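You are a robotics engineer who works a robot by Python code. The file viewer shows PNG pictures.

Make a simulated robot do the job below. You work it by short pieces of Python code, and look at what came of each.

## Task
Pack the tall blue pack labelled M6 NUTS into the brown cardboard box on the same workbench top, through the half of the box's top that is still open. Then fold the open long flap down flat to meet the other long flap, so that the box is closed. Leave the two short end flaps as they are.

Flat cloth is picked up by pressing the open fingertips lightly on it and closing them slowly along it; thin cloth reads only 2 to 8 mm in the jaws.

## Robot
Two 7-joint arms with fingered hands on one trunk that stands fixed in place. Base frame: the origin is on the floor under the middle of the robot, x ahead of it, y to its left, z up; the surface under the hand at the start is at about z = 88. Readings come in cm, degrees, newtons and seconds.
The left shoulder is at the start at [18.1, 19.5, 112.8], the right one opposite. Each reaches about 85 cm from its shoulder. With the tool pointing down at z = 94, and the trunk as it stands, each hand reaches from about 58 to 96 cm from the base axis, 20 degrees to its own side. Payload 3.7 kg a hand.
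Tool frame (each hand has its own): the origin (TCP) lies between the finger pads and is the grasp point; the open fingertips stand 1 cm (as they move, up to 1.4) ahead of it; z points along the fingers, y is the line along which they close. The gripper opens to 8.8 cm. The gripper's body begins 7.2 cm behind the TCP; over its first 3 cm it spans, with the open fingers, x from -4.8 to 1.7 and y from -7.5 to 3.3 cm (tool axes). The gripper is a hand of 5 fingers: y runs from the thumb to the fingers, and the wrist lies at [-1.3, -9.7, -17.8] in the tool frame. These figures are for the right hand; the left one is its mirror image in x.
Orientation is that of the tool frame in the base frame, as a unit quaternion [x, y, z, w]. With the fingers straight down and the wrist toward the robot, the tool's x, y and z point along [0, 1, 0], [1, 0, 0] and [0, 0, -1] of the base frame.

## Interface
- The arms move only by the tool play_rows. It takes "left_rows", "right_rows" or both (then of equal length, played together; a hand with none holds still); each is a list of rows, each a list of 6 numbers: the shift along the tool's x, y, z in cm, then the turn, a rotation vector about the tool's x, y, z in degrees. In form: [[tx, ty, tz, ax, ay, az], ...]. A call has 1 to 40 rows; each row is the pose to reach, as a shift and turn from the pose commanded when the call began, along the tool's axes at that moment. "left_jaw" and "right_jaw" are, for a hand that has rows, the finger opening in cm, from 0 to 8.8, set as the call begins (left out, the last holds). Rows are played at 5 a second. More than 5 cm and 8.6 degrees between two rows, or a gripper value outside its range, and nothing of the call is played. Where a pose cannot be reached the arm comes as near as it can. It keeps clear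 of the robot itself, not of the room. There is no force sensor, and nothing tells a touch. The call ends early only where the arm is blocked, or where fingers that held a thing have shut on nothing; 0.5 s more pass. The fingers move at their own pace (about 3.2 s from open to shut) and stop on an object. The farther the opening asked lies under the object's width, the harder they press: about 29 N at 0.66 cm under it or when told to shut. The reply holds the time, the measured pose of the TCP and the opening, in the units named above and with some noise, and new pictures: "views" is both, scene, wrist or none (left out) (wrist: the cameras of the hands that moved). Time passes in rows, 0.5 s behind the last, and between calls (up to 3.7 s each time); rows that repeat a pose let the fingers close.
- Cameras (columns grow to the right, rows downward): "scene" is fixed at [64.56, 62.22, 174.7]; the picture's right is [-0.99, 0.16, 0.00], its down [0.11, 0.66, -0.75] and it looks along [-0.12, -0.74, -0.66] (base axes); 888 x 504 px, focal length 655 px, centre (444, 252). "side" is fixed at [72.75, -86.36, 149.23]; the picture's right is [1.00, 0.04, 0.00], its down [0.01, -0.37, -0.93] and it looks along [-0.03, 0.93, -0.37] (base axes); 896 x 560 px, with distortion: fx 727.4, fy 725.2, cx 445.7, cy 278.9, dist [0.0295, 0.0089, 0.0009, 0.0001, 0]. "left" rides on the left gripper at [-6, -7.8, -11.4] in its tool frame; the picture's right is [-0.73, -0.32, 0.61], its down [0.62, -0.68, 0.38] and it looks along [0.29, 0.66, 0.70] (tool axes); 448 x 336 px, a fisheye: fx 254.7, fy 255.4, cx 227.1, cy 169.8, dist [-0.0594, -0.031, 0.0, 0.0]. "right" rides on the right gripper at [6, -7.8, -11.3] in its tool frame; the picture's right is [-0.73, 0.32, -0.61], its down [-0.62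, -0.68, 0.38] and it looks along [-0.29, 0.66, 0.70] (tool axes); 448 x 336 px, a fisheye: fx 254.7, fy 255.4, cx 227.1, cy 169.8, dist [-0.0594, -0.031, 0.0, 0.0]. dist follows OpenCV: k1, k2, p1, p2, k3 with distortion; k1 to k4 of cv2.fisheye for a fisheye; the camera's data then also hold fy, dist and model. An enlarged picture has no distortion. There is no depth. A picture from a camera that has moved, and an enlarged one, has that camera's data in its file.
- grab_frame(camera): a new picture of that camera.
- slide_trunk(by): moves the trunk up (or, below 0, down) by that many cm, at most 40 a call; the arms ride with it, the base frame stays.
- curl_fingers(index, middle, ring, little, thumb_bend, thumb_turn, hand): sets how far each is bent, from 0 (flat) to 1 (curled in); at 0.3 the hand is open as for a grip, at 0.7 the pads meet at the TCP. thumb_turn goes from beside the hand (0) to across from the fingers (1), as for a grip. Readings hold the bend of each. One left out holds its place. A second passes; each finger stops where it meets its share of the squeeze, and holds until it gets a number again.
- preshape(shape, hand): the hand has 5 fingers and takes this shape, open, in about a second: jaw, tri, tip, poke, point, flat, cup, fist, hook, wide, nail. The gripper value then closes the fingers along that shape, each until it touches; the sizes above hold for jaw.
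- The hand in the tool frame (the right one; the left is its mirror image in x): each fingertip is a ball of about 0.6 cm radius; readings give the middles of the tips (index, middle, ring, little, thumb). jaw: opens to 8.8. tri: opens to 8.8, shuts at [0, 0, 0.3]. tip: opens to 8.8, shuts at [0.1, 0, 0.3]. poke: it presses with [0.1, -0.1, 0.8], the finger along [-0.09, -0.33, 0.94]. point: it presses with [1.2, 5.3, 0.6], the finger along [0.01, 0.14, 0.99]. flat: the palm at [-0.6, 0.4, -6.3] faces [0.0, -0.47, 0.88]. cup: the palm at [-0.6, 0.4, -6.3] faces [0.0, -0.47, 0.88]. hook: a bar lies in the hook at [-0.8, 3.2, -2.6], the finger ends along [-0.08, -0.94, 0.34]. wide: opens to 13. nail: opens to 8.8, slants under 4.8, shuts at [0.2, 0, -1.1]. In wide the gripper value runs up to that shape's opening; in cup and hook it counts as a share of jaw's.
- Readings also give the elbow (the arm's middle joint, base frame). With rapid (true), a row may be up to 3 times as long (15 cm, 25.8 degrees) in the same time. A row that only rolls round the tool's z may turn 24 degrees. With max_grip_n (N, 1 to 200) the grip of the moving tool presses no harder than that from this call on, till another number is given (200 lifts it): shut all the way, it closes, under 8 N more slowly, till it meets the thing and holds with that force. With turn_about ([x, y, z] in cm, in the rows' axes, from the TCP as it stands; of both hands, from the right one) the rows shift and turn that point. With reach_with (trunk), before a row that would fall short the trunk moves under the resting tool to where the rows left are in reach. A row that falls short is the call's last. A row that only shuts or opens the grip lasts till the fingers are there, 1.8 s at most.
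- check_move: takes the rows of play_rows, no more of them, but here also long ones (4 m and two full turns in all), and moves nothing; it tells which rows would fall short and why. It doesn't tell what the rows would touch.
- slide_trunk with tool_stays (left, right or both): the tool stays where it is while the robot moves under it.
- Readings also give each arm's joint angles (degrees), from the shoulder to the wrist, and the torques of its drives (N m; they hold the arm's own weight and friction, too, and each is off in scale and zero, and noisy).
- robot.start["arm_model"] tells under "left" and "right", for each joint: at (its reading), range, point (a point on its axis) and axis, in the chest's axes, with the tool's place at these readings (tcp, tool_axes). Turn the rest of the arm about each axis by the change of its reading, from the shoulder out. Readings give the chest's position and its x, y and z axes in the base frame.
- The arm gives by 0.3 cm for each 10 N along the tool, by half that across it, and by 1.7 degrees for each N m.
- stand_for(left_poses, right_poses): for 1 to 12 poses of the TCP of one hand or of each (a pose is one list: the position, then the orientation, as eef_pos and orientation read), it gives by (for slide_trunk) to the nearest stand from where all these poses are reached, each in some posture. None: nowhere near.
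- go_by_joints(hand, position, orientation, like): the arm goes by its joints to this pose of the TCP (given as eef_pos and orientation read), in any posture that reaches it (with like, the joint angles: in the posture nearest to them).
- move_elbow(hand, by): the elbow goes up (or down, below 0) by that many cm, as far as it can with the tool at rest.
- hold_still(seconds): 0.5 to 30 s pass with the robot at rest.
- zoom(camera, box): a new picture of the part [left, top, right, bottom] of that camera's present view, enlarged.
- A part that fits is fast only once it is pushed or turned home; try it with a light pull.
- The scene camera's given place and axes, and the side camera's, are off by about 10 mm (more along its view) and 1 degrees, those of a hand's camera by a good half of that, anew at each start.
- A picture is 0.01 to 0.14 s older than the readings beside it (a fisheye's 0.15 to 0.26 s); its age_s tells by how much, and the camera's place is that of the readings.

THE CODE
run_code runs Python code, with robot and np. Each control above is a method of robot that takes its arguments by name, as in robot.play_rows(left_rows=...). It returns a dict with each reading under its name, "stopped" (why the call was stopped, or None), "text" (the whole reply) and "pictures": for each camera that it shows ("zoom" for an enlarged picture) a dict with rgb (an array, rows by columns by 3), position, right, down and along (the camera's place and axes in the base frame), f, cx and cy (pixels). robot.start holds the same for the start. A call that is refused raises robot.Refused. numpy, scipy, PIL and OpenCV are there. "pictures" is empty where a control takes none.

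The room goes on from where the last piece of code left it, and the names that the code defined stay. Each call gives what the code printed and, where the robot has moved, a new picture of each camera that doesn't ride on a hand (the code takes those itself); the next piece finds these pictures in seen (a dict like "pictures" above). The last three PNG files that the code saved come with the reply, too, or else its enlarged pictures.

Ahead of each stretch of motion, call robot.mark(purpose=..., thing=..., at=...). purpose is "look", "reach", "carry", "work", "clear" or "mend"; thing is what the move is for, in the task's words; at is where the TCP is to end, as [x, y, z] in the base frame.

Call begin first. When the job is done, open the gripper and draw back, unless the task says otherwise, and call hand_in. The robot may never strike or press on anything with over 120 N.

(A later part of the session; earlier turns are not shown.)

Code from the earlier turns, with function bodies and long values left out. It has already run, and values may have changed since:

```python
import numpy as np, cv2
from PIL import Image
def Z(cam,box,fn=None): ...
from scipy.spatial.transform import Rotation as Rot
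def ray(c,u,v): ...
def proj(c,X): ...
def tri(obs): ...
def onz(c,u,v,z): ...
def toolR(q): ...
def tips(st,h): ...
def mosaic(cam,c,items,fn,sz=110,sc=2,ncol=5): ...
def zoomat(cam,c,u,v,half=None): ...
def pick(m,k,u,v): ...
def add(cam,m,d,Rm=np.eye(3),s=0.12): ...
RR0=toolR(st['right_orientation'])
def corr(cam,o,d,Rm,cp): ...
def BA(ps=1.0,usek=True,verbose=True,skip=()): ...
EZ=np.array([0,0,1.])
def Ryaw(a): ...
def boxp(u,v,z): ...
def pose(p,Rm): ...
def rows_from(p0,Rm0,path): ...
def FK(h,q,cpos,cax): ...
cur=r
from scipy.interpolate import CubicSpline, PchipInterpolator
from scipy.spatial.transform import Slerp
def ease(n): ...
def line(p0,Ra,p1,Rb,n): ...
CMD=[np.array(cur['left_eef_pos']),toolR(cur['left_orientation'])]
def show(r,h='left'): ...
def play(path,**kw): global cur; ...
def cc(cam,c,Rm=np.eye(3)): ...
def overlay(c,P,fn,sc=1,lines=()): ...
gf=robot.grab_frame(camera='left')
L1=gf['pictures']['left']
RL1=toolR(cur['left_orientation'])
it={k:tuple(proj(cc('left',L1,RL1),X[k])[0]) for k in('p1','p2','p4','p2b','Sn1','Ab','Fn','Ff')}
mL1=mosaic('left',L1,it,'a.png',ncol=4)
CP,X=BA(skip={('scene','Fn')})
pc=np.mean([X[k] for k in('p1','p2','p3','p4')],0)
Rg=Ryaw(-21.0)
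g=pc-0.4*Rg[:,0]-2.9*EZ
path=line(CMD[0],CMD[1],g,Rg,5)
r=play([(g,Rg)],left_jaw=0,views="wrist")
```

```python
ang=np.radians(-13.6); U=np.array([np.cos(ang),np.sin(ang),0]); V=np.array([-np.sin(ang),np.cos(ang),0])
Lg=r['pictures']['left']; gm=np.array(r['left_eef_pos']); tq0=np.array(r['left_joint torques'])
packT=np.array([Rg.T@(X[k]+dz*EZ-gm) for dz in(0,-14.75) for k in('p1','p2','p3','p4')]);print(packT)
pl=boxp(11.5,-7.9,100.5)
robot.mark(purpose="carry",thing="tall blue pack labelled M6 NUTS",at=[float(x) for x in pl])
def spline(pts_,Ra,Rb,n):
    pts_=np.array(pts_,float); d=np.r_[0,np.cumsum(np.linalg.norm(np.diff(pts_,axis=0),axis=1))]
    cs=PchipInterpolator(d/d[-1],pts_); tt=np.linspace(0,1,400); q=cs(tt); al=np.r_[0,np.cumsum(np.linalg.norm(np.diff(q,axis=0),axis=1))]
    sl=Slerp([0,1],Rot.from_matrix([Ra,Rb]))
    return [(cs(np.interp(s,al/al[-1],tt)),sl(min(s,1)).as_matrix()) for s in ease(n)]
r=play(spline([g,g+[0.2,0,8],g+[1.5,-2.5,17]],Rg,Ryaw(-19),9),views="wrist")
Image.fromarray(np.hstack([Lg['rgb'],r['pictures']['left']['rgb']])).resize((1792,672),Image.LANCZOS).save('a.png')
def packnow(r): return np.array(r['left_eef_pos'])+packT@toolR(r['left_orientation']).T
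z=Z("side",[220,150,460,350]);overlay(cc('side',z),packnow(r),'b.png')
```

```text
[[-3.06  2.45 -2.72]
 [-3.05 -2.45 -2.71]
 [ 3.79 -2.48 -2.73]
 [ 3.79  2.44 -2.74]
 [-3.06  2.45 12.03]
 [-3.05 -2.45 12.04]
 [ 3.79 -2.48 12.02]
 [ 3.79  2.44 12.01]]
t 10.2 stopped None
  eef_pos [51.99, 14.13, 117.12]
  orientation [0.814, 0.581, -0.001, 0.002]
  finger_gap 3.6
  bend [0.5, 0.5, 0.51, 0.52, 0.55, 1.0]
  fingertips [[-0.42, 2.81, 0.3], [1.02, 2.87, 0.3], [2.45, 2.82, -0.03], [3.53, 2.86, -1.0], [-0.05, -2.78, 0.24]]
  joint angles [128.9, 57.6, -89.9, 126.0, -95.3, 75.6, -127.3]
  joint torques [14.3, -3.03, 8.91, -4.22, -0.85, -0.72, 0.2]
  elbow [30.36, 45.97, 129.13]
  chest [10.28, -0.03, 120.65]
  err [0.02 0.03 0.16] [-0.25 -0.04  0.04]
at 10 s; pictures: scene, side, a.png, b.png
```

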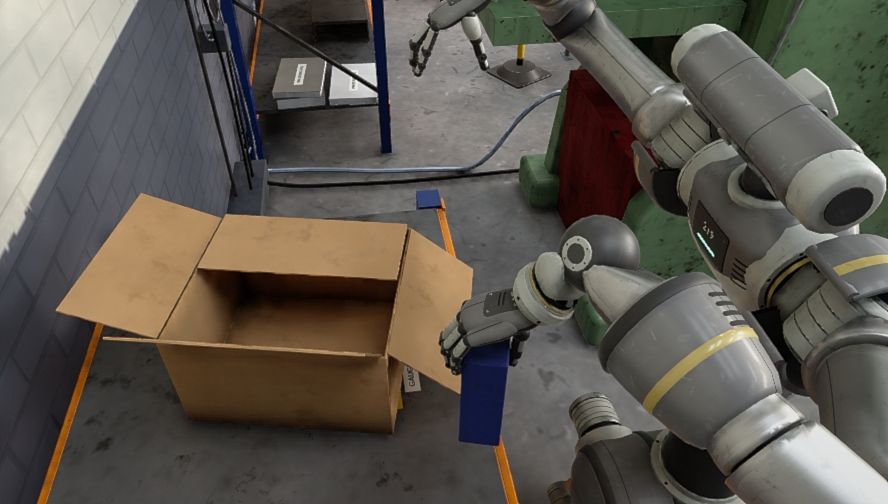

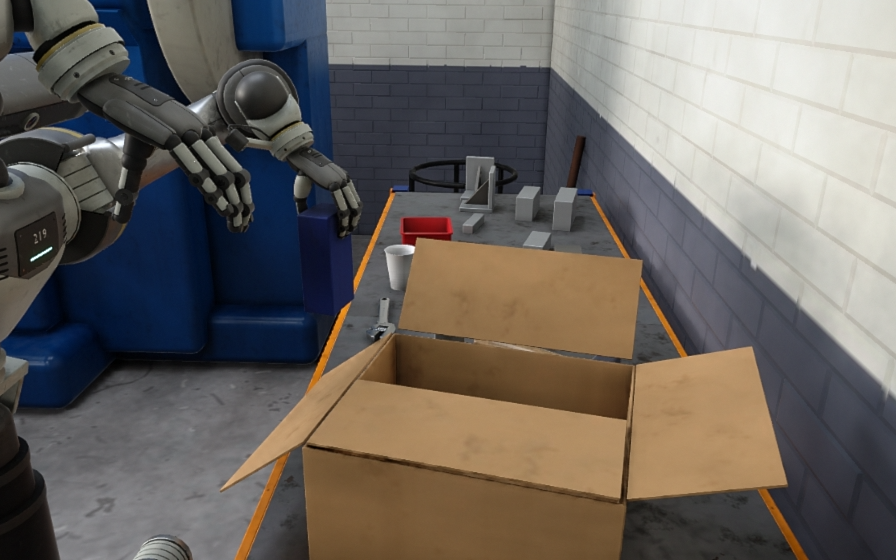

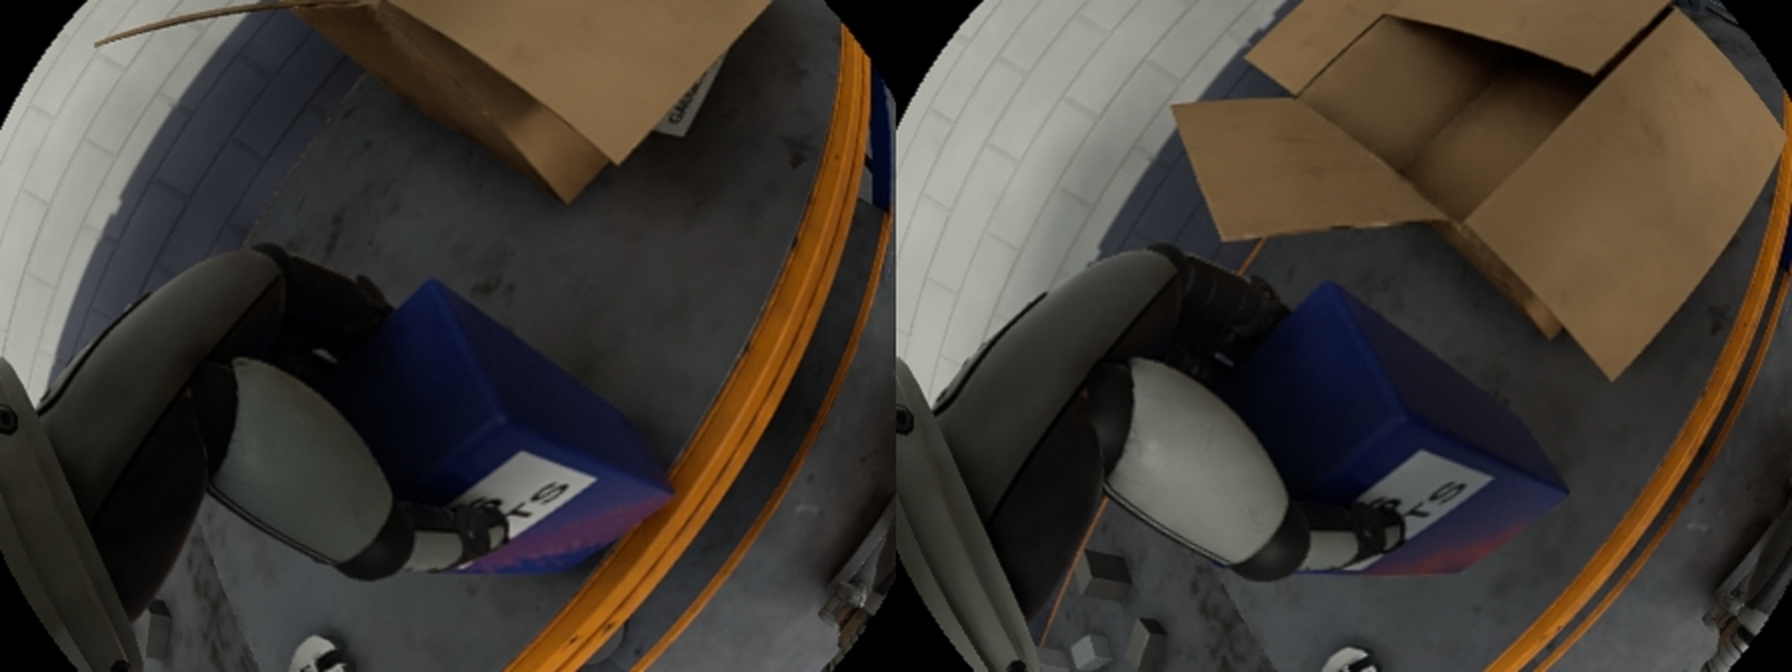

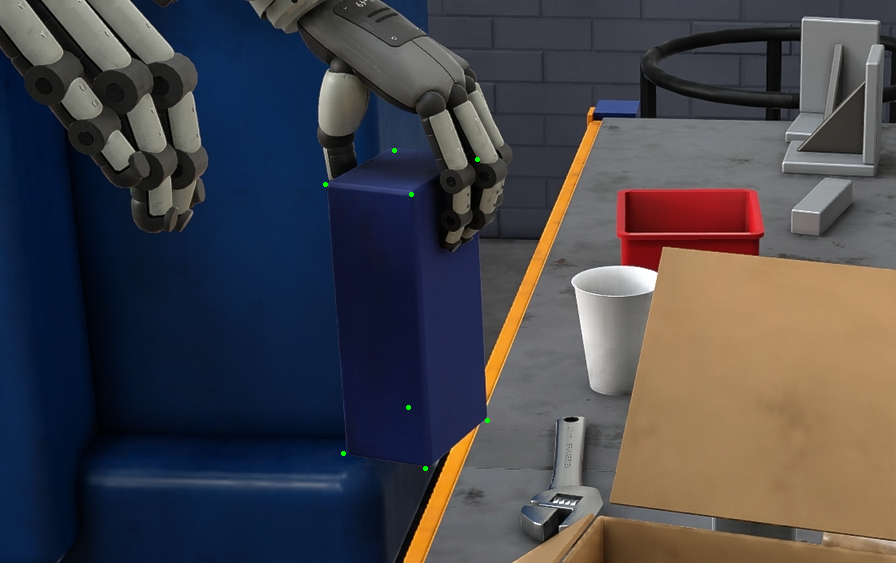

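```python
Rp=Ryaw(-14.0)
ab=pl.copy();ab[2]=120
path=spline([CMD[0],[54,8.5,121],[58.5,0.5,122.5],[65,-4.6,122.2],ab],CMD[1],Rp,13)
ck=robot.check_move(left_rows=rows_from(CMD[0],CMD[1],path+[(pl,Rp)]))['text'];print(ck)
assert 'every row' in ck
r=play(path,views="wrist")
Rn=toolR(r['left_orientation'])
foot=(pl+packT@Rp.T)[4:]
overlay(cc('left',r['pictures']['left'],Rn),[X[k] for k in('A','B','Mn','Mf','Fn','Ff')],'a.png',2,lines=[(foot[i],foot[(i+1)%4]) for i in range(4)])
z=Z("right",[0,0,240,240]);overlay(cc('right',z,RR0),packnow(r),'b.png',2)
```

```text
every row is in reach
left fingertips at the last pose, as now bent (base frame): [[75.0, -7.8, 100.4], [75.3, -6.5, 100.4], [75.7, -5.1, 100.7], [75.9, -4.1, 101.7], [69.7, -6.1, 100.4]]
t 13.8 stopped None
  eef_pos [72.22, -6.77, 120.14]
  orientation [0.788, 0.616, 0.003, 0.001]
  finger_gap 3.59
  bend [0.51, 0.5, 0.51, 0.53, 0.55, 1.0]
  fingertips [[-0.42, 2.81, 0.3], [0.94, 2.77, 0.29], [2.35, 2.8, -0.04], [3.62, 2.7, -1.01], [0.0, -2.86, 0.3]]
  joint angles [124.1, 5.7, -92.4, 59.6, -97.1, 71.7, -137.1]
  joint torques [24.37, 2.46, 8.4, -3.22, -0.58, -0.75, 0.17]
  elbow [43.07, 20.09, 131.81]
  chest [10.3, -0.04, 120.66]
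  err [-0.11  0.02  0.14] [ 0.12 -0.34  0.03]
at 14 s; pictures: scene, side, a.png, b.png
```

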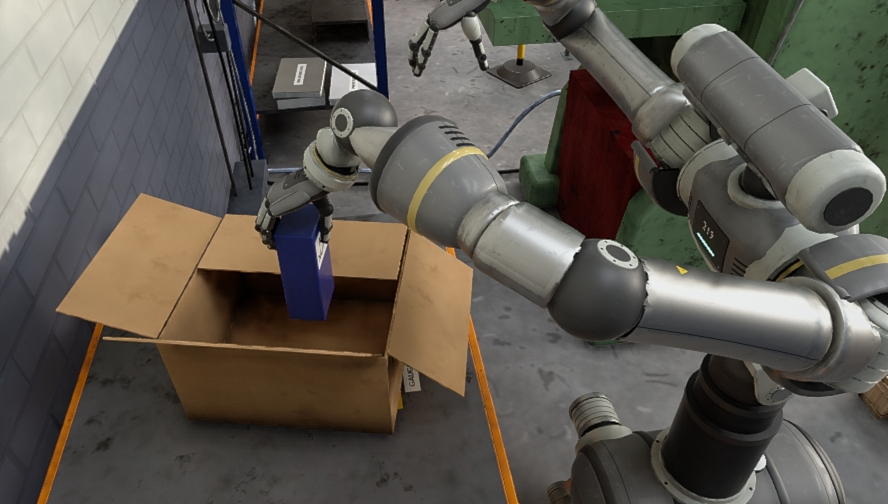

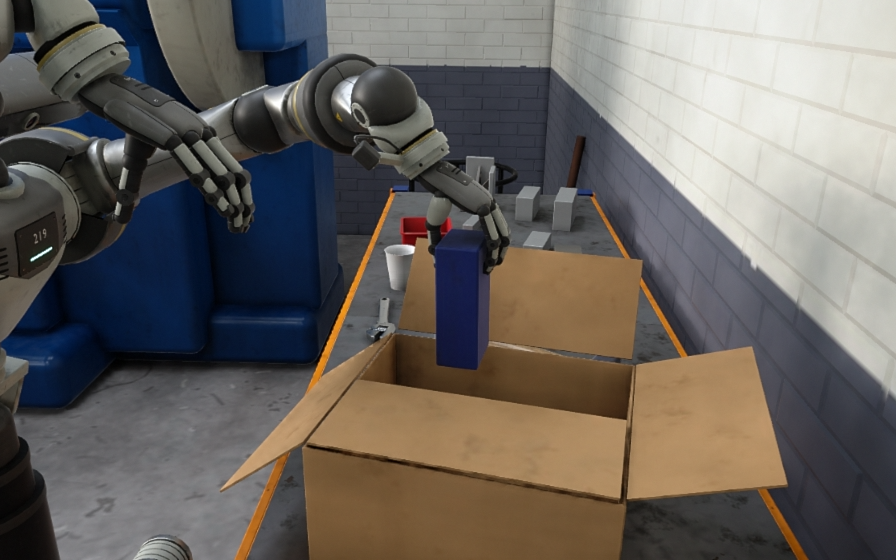

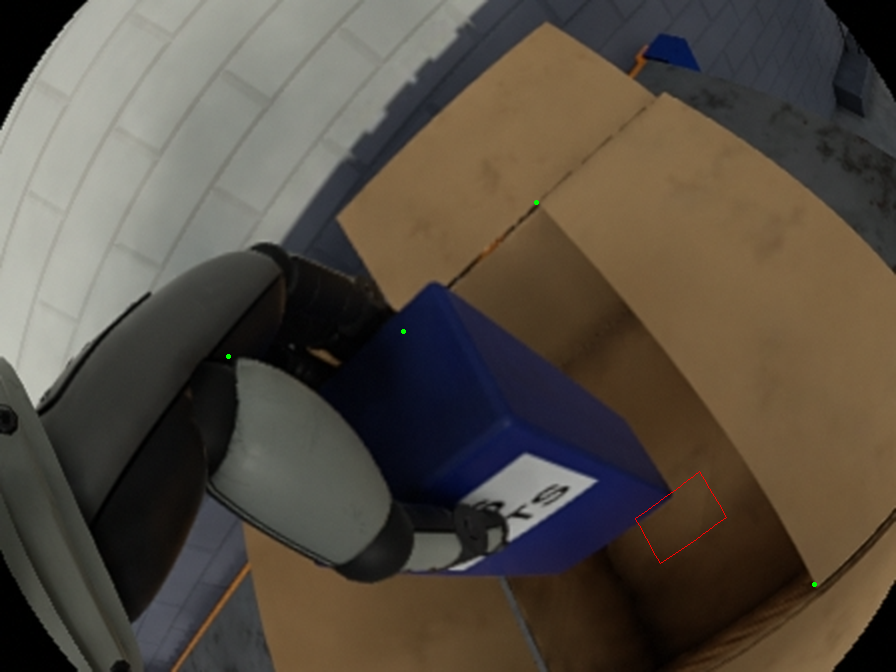

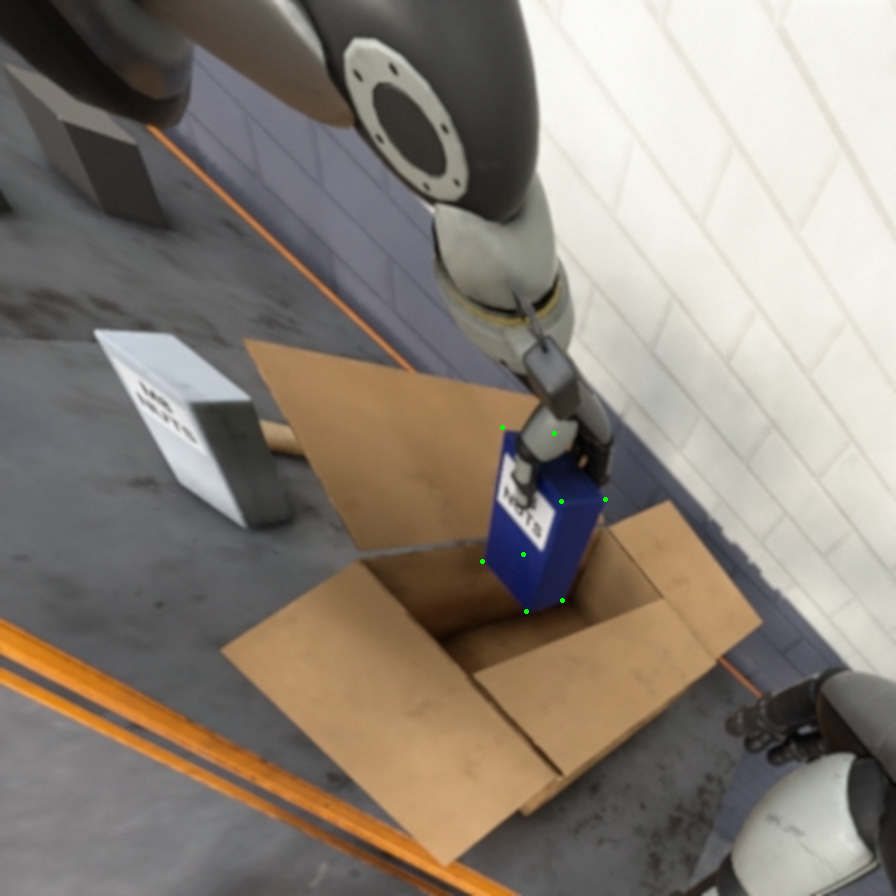

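```python
def bright(z,gam=0.5):
    z=dict(z); z['rgb']=(255*(z['rgb']/255.)**gam).astype(np.uint8); return z
t=0.45
def floorpts(zf):
    c=[boxp(t,-t,zf),boxp(32-t,-t,zf),boxp(32-t,-28+t,zf),boxp(t,-28+t,zf)]
    return np.vstack([np.linspace(c[i],c[(i+1)%4],6)[:-1] for i in range(4)])
z=Z("left",[270,210,410,336]);overlay(bright(cc('left',z,Rn)),floorpts(88.55),'a.png',2)
z=Z("right",[60,100,170,200]);overlay(bright(cc('right',z,RR0)),floorpts(88.55),'b.png',2)
z=Z("scene",[180,250,400,370]);overlay(bright(cc('scene',z)),floorpts(88.55),'c.png',1)
```

```text
at 14 s; pictures: a.png, b.png, c.png
```

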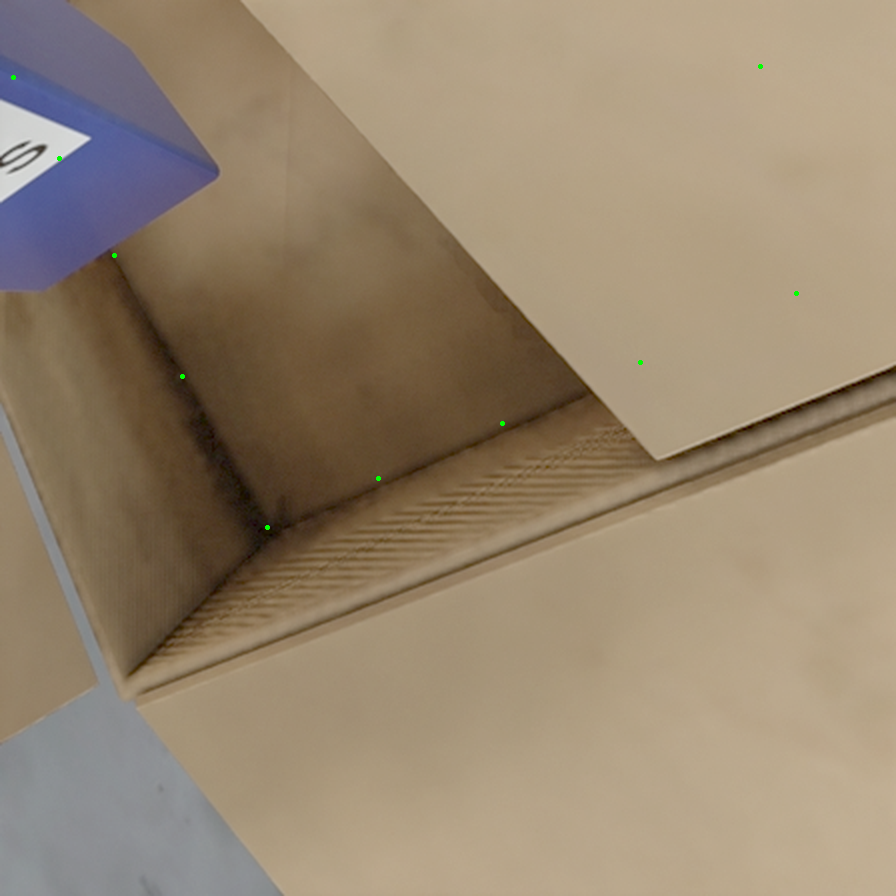

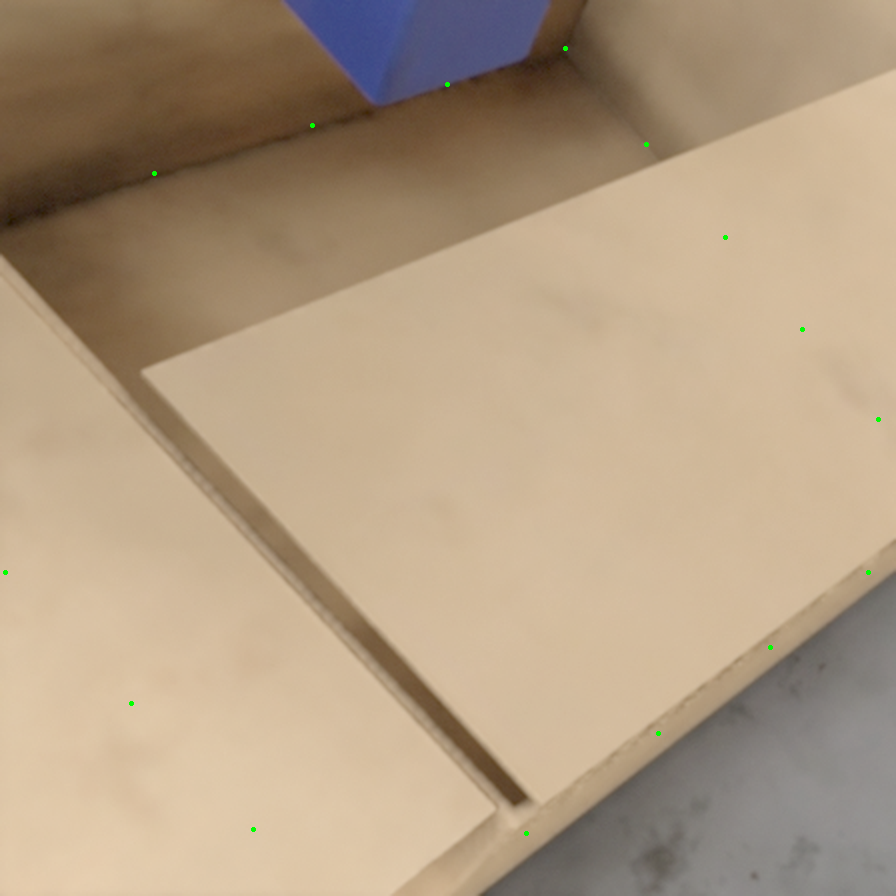

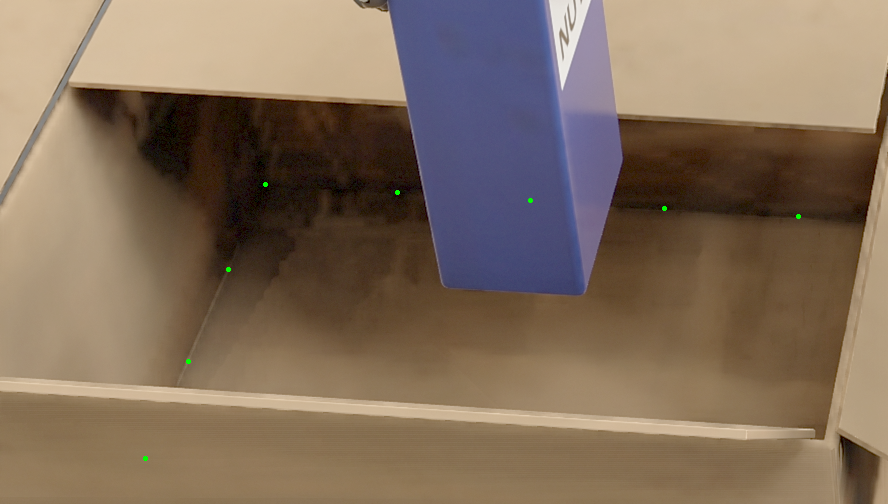

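```python
pl[2]=100.3
robot.mark(purpose="carry",thing="tall blue pack labelled M6 NUTS",at=[float(x) for x in pl])
zs_=[119.2,117.4,114.8,112,109.2,106.6,104.4,102.7,101.6,100.9,100.5,100.3]
r=play([(np.array([pl[0],pl[1],z]),Rp) for z in zs_],views="wrist")
Image.fromarray(bright(r['pictures']['left'],0.7)['rgb']).resize((896,672),Image.LANCZOS).save('a.png')
z=Z("right",[20,40,170,190]);overlay(bright(cc('right',z,RR0),0.6),packnow(r),'b.png',2)
```

```text
t 16.4 stopped None
  eef_pos [72.46, -6.82, 100.66]
  orientation [0.788, 0.616, 0.003, 0.001]
  finger_gap 3.59
  bend [0.51, 0.5, 0.51, 0.53, 0.55, 1.0]
  fingertips [[-0.42, 2.81, 0.3], [0.99, 2.78, 0.31], [2.35, 2.8, -0.04], [3.62, 2.7, -1.01], [0.0, -2.86, 0.3]]
  joint angles [108.8, 8.8, -102.0, 70.0, -112.5, 57.5, -122.7]
  joint torques [23.95, 0.19, 8.91, -2.05, -0.63, -0.63, 0.2]
  elbow [45.36, 21.58, 122.62]
  chest [10.29, -0.03, 120.67]
  err [ 0.13 -0.03  0.36] [ 0.12 -0.34  0.03]
at 16 s; pictures: scene, side, a.png, b.png
```

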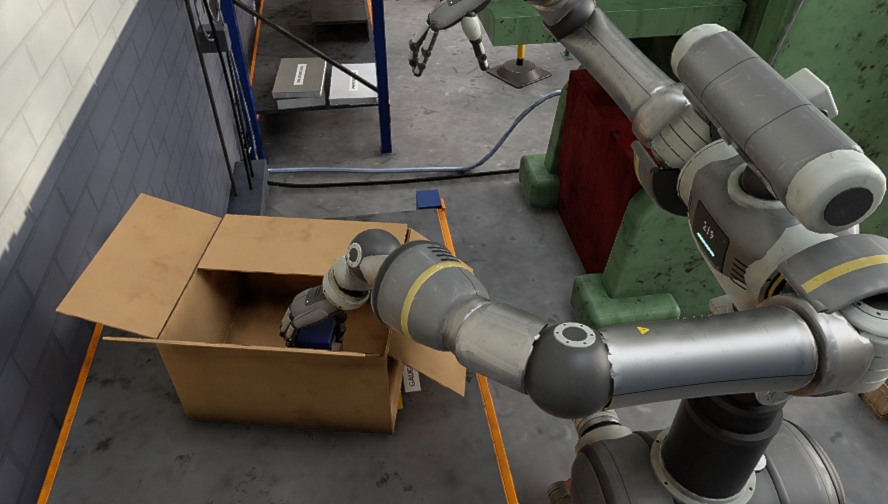

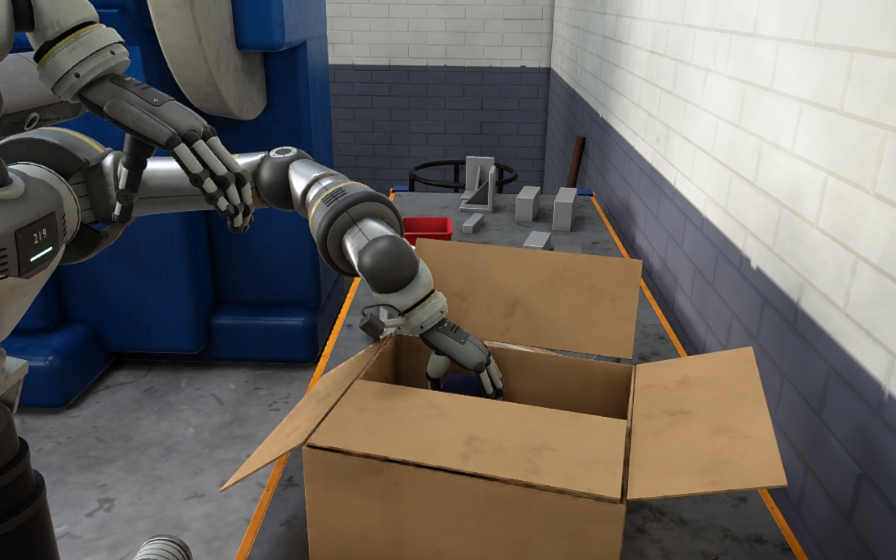

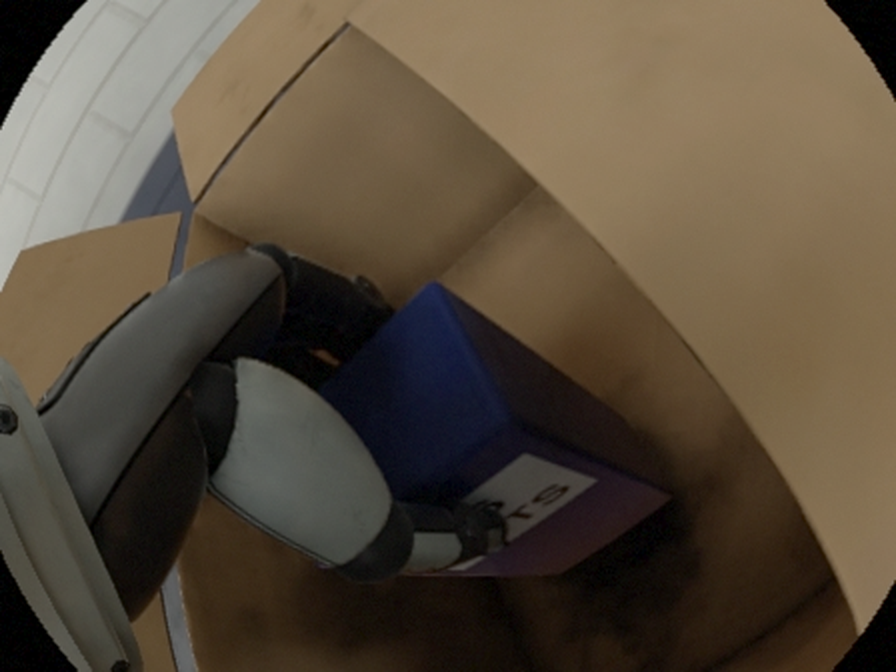

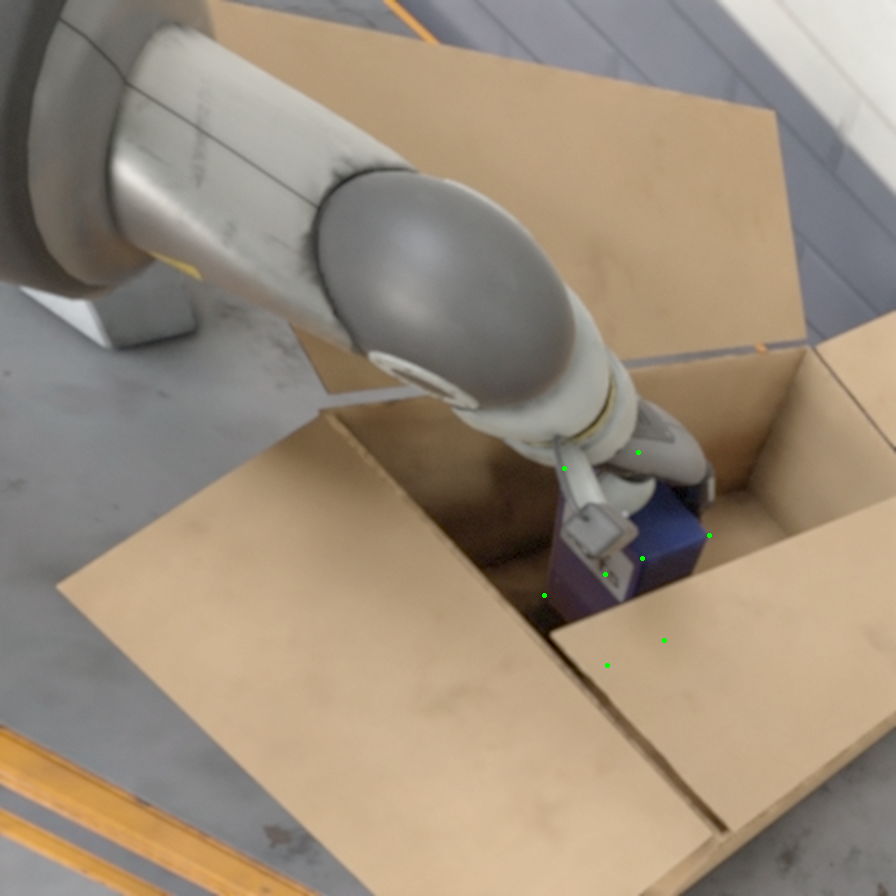

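```python
pl[2]=99.95
r=play([(pl.copy(),Rp)])
```

```text
t 17.1 stopped None
  eef_pos [72.39, -6.65, 100.48]
  orientation [0.788, 0.616, 0.003, 0.001]
  finger_gap 3.58
  bend [0.51, 0.5, 0.51, 0.53, 0.55, 1.0]
  fingertips [[-0.42, 2.74, 0.3], [0.99, 2.78, 0.31], [2.4, 2.8, 0.0], [3.62, 2.7, -1.01], [0.0, -2.86, 0.3]]
  joint angles [108.6, 8.8, -102.1, 69.7, -112.6, 57.3, -122.8]
  joint torques [19.55, -0.9, 7.19, -0.59, 0.11, -0.34, 0.22]
  elbow [45.45, 21.7, 122.25]
  chest [10.23, -0.02, 120.69]
  err [0.06 0.14 0.53] [ 0.12 -0.34  0.03]
at 17 s; pictures: scene, side
```

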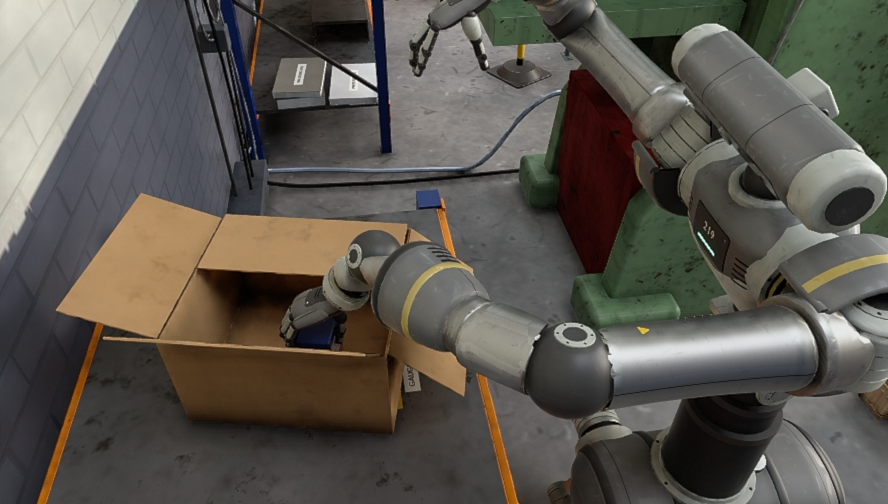

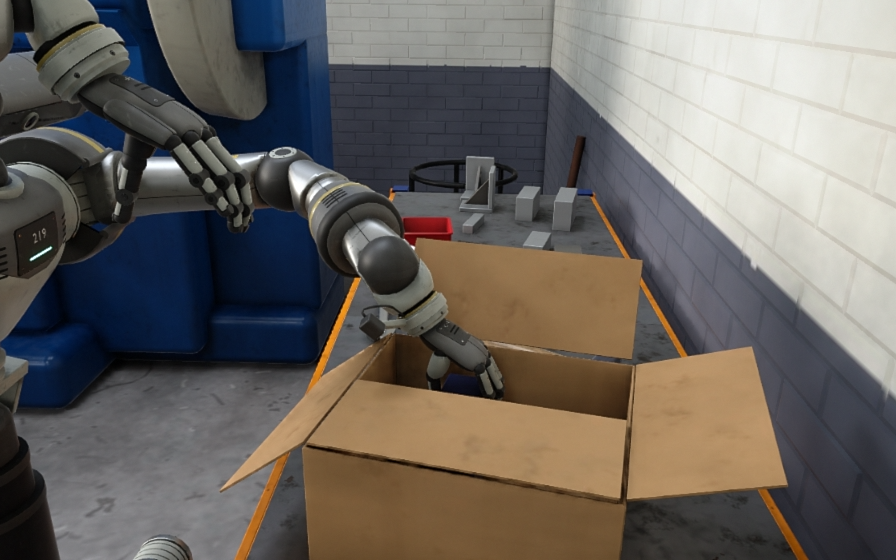

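```python
up=pl.copy();up[2]=108.5
robot.mark(purpose="clear",thing="tall blue pack labelled M6 NUTS",at=[float(x) for x in up])
r=play([(pl.copy(),Rp)],left_jaw=7.4)
assert r['left_finger_gap']>6.5
r=play(line(pl,Rp,up,Rp,4),views="wrist")
Image.fromarray(bright(r['pictures']['left'],0.7)['rgb']).resize((896,672),Image.LANCZOS).save('a.png')
```

```text
t 19.5 stopped None
  eef_pos [72.42, -6.68, 100.26]
  orientation [0.788, 0.616, 0.003, 0.001]
  finger_gap 7.5
  bend [0.36, 0.36, 0.36, 0.38, 0.36, 0.98]
  fingertips [[-0.5, 4.31, 0.31], [0.9, 4.37, 0.3], [2.29, 4.35, 0.01], [3.63, 4.33, -1.32], [-0.05, -4.38, 0.31]]
  joint angles [108.4, 8.6, -102.2, 69.6, -112.8, 57.2, -122.6]
  joint torques [20.14, -0.21, 7.31, -2.2, -0.26, -0.27, 0.12]
  elbow [45.17, 21.57, 122.19]
  chest [10.24, -0.04, 120.67]
  err [0.09 0.11 0.31] [ 0.12 -0.34  0.03]
t 20.7 stopped None
  eef_pos [72.45, -6.82, 108.75]
  orientation [0.788, 0.615, 0.003, 0.001]
  finger_gap 7.5
  bend [0.36, 0.36, 0.36, 0.38, 0.36, 0.98]
  fingertips [[-0.5, 4.31, 0.31], [0.9, 4.37, 0.3], [2.29, 4.35, 0.01], [3.63, 4.33, -1.32], [-0.05, -4.38, 0.31]]
  joint angles [115.3, 8.6, -97.7, 68.4, -105.8, 63.6, -128.1]
  joint torques [20.93, 1.3, 7.25, -2.07, -0.27, -0.2, 0.17]
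  elbow [44.96, 21.75, 126.53]
  chest [10.23, -0.04, 120.67]
  err [ 0.12 -0.03  0.25] [ 0.12 -0.34 -0.06]
at 21 s; pictures: scene, side, a.png
```

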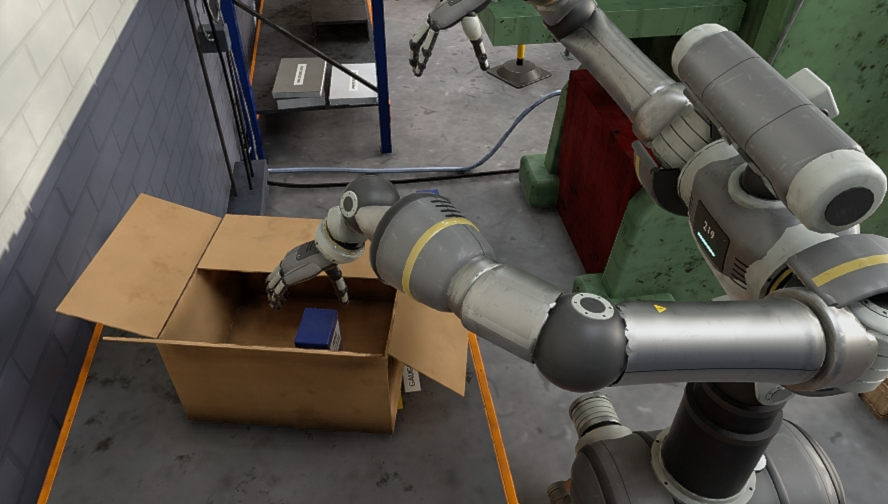

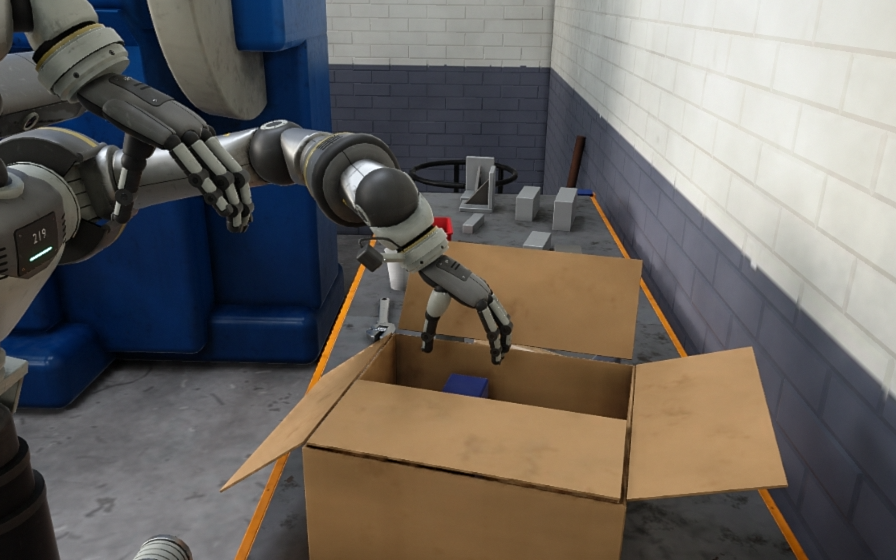

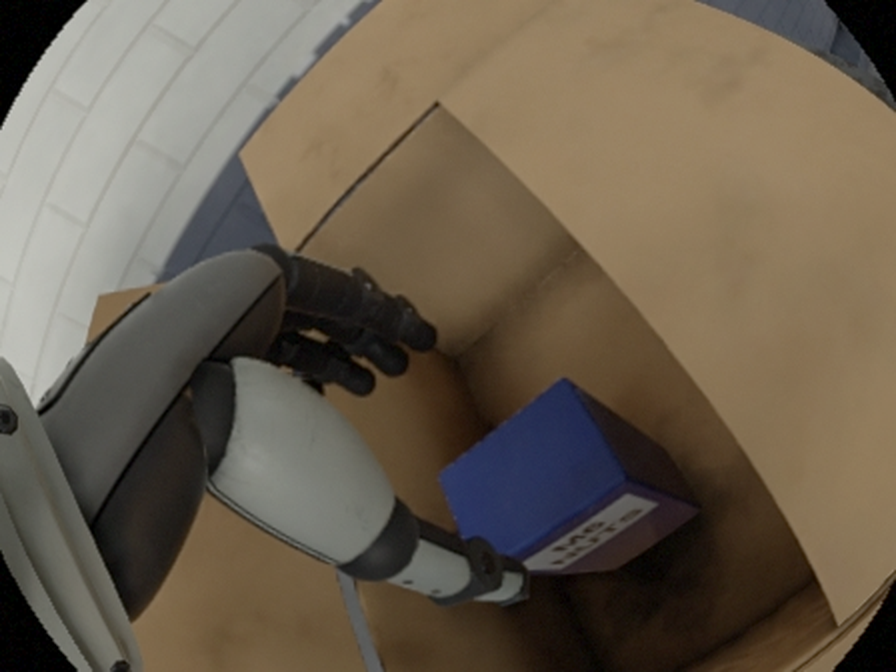

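```python
CMD[0]=CMD[0]+np.array([0.1,0.02,0.27]); CMD[1]=Rot.from_rotvec(np.radians([0.12,-0.34,0])).as_matrix()@CMD[1]
HV,HZ,FL=-0.2,106.62,13.66
Rb=Ryaw(-13.6)
def Rroll(phi): # fingers lean toward -V
    return Rot.from_rotvec(-U*np.radians(phi)).as_matrix()@Rb
print(Rroll(25)[:,2]@V)
IDX=np.array([-0.5,4.31,0.31]); UI=15.8
def fold(theta,phi,rho=11.2):
    th=np.radians(theta); e=np.array([-np.cos(th),np.sin(th)]); n=np.array([np.sin(th),np.cos(th)])
    off=0.8+max(0,(FL-rho)*np.tan(np.radians(max(0,theta-90-phi))))
    q=np.array([HV,HZ])+rho*e+off*n; Rm=Rroll(phi)
    return boxp(UI,q[0],q[1])-Rm@IDX,Rm
def phi_of(th): return float(np.interp(th,[5,100],[0,25]))
def bx(p): return np.array([(p-X['A'])@U,(p-X['A'])@V,p[2]])
pre=boxp(UI,11.0,114.0)-Rroll(25)@IDX
ut=UI-4.31
reach=spline([CMD[0],boxp(ut,-4.5,116),boxp(ut,2.5,121.3),boxp(ut,9.5,121.8),boxp(ut,12.8,118.5),pre],CMD[1],Rroll(25),14)
ft=np.array(cur['left_fingertips'])
def flapdist(p,theta=130.8):
    b=bx(p)[1:]-[HV,HZ]; th=np.radians(theta); e=np.array([-np.cos(th),np.sin(th)]); return np.linalg.norm(b-np.clip(b@e,0,FL)*e)
for p,Rm in reach: print(bx(p),round(min(flapdist(p+Rm@f) for f in list(ft)+[[4.8,3,-4]])-0.8,1))
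arc=[fold(t,phi_of(t)) for t in np.linspace(131,0,16)]
for p,Rm in arc: print(bx(p))
print(robot.check_move(left_rows=rows_from(CMD[0],CMD[1],reach+arc))['text'])
```

```text
-0.4226182617406995
[ 11.58  -7.63 109.66] 4.9
[ 11.56  -7.15 111.12] 5.5
[ 11.53  -6.32 113.05] 6.0
[ 11.5   -5.01 115.29] 6.4
[ 11.48  -3.14 117.63] 6.3
[ 11.48  -0.72 119.82] 5.8
[ 11.49   2.33 121.27] 4.7
[ 11.49   5.72 121.63] 3.4
[ 11.49   8.99 121.8 ] 3.6
[ 11.49  11.63 120.63] 3.4
[ 11.49  12.8  118.38] 2.9
[ 11.49  12.59 116.29] 2.6
[ 11.49  12.05 114.86] 2.7
[ 11.49  11.58 114.07] 2.9
[ 11.49   8.87 114.15]
[ 11.49   7.31 115.57]
[ 11.49   5.59 116.64]
[ 11.49   4.02 117.31]
[ 11.49   2.36 117.75]
[ 11.49   0.66 117.95]
[ 11.49  -1.06 117.88]
[ 11.49  -2.74 117.56]
[ 11.49  -4.34 116.99]
[ 11.49  -5.84 116.18]
[ 11.49  -7.2  115.15]
[ 11.49  -8.39 113.93]
[ 11.49  -9.37 112.54]
[ 11.49 -10.13 111.03]
[ 11.49 -10.64 109.41]
[ 11.49 -10.9  107.73]
every row is in reach
left fingertips at the last pose, as now bent (base frame): [[75.6, -11.2, 107.4], [75.9, -9.9, 107.4], [76.3, -8.5, 107.7], [76.6, -7.2, 109.1], [67.3, -8.7, 107.4]]
at 21 s; pictures: scene, side
```

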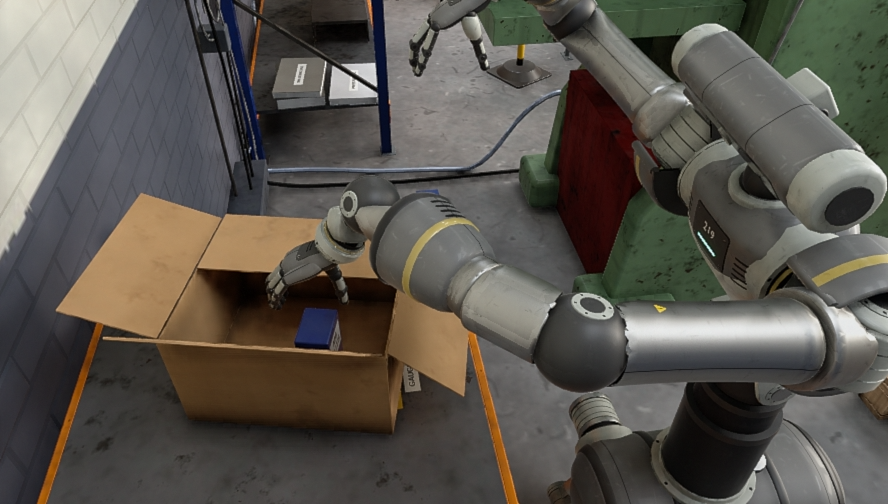

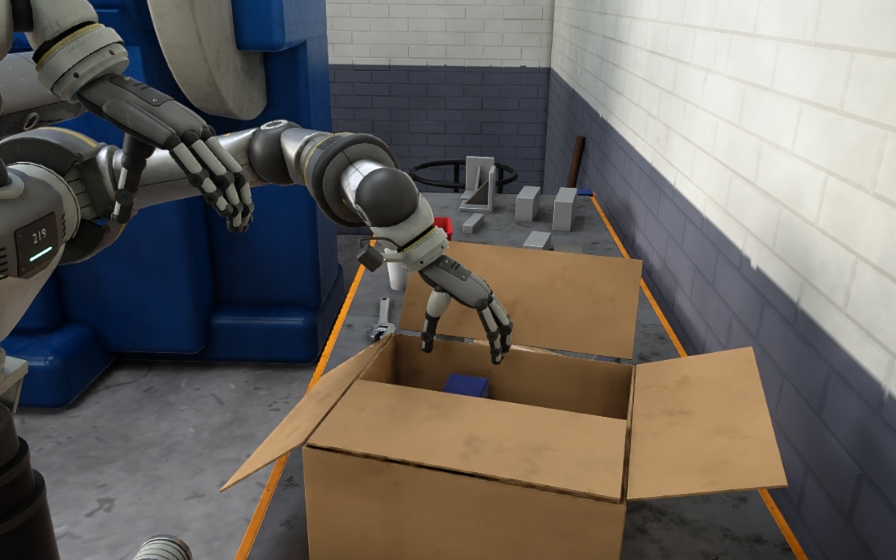

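```python
robot.mark(purpose="reach",thing="open long flap",at=[float(x) for x in pre])
r=play(reach)
assert not r['stopped'] and np.linalg.norm(np.array(r['left_eef_pos'])-pre)<0.7
endp=fold(0,0)[0]
robot.mark(purpose="work",thing="open long flap",at=[float(x) for x in endp])
a0=fold(131,25)
path=[(pre+(a0[0]-pre)*0.45,a0[1])]+[fold(t,phi_of(t)) for t in [131,125,118,110,102,94,86,78,71,65]]
r=play(path,views="wrist")
def flap_pts(theta):
    th=np.radians(theta); return [boxp(u,HV-FL*np.cos(th),HZ+FL*np.sin(th)) for u in(0.55,31.45)]
ref=[X[k] for k in('A','B','C','D','Mn','Mf','Sn1','Sn2','Sf1','Sf2')]
z=Z("side",[200,170,800,545]);overlay(cc('side',z),ref+flap_pts(65),'a.png')
overlay(cc('left',r['pictures']['left'],toolR(r['left_orientation'])),ref+flap_pts(65),'b.png',2)
```

```text
t 24.0 stopped None
  eef_pos [76.72, 12.18, 114.04]
  orientation [0.768, 0.603, -0.173, 0.133]
  finger_gap 7.5
  bend [0.36, 0.36, 0.36, 0.38, 0.36, 0.98]
  fingertips [[-0.5, 4.31, 0.31], [0.9, 4.37, 0.3], [2.29, 4.35, 0.01], [3.63, 4.33, -1.32], [-0.05, -4.38, 0.31]]
  joint angles [108.9, 32.2, -81.2, 60.8, -80.3, 60.0, -158.3]
  joint torques [20.74, -1.02, 7.1, -0.7, 0.19, -0.49, 0.12]
  elbow [41.65, 34.68, 123.37]
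  chest [10.26, -0.04, 120.64]
  err [-0.18  0.03 -0.03] [-0.13  0.29 -0.18]
t 26.6 stopped None
  eef_pos [73.41, -2.64, 117.19]
  orientation [0.777, 0.614, -0.108, 0.086]
  finger_gap 7.45
  bend [0.37, 0.36, 0.36, 0.38, 0.36, 0.98]
  fingertips [[-0.61, 4.24, 0.27], [0.9, 4.37, 0.3], [2.29, 4.35, 0.01], [3.63, 4.33, -1.32], [-0.05, -4.38, 0.31]]
  joint angles [117.1, 18.0, -87.7, 67.2, -92.8, 62.7, -136.0]
  joint torques [20.58, -0.29, 7.4, -1.73, -0.08, -0.46, 0.08]
  elbow [43.42, 26.67, 127.95]
  chest [10.26, -0.03, 120.64]
  err [ 0.09  0.01 -0.08] [-0.09 -0.04  0.24]
at 27 s; pictures: scene, side, a.png, b.png
```

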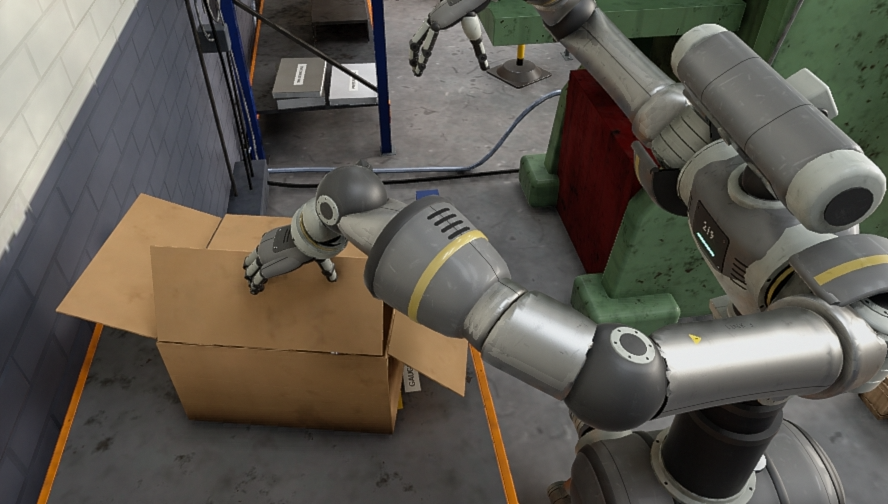

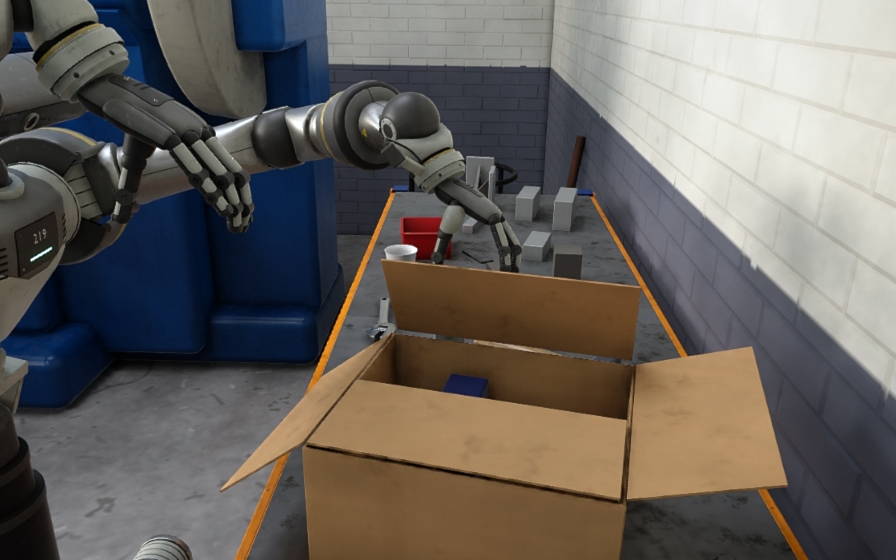

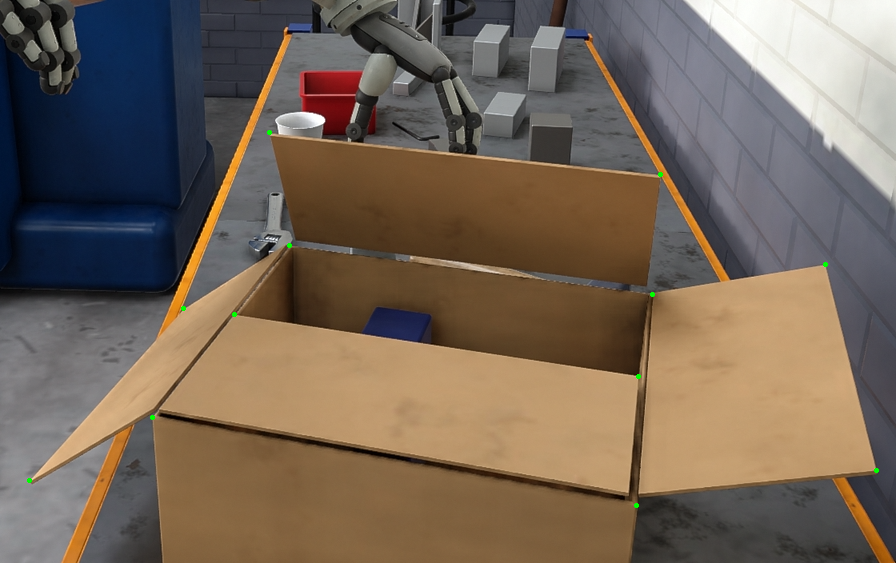

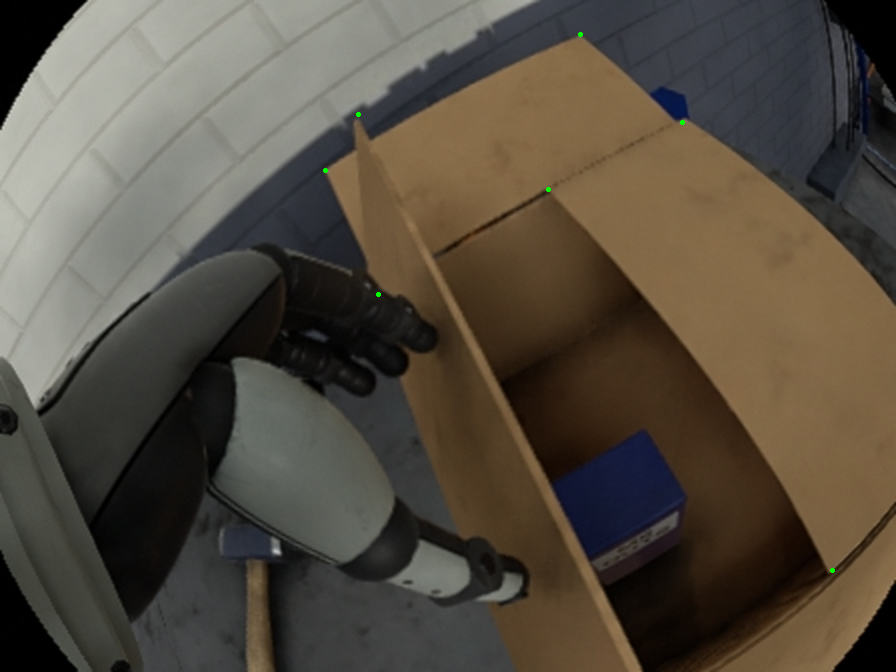

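```python
robot.mark(purpose="work",thing="open long flap",at=[float(x) for x in fold(1,0)[0]])
r=play([fold(t,phi_of(t)) for t in [60,53,45,37,29,21,14,8,4,1]],views="wrist")
z=Z("side",[280,300,680,550]);overlay(cc('side',z),ref+flap_pts(0),'a.png')
overlay(cc('left',r['pictures']['left'],toolR(r['left_orientation'])),ref+flap_pts(0),'b.png',2)
def ends(fn):
    a=Z("side",[300,320,450,414]);b=Z("side",[540,350,690,444]);c=Z("scene",[130,240,278,324]);
    ims=[a['rgb'][:504,:888],b['rgb'][:504,:888],c['rgb'][:504,:888]]
    Image.fromarray(np.vstack(ims)).save(fn)
ends('c.png')
```

```text
t 28.9 stopped None
  eef_pos [71.45, -9.74, 107.9]
  orientation [0.787, 0.617, -0.003, -0.001]
  finger_gap 7.49
  bend [0.36, 0.36, 0.36, 0.38, 0.36, 0.98]
  fingertips [[-0.58, 4.33, 0.26], [0.9, 4.37, 0.3], [2.29, 4.35, 0.01], [3.63, 4.33, -1.32], [-0.05, -4.38, 0.31]]
  joint angles [115.8, 4.6, -99.7, 66.7, -104.8, 63.1, -125.1]
  joint torques [20.08, 1.65, 6.85, -2.45, -0.38, -0.32, 0.17]
  elbow [44.98, 19.34, 126.64]
  chest [10.29, -0.04, 120.62]
  err [-0.17 -0.05 -0.03] [-0.12  0.34 -0.21]
at 29 s; pictures: scene, side, a.png, b.png, c.png
```

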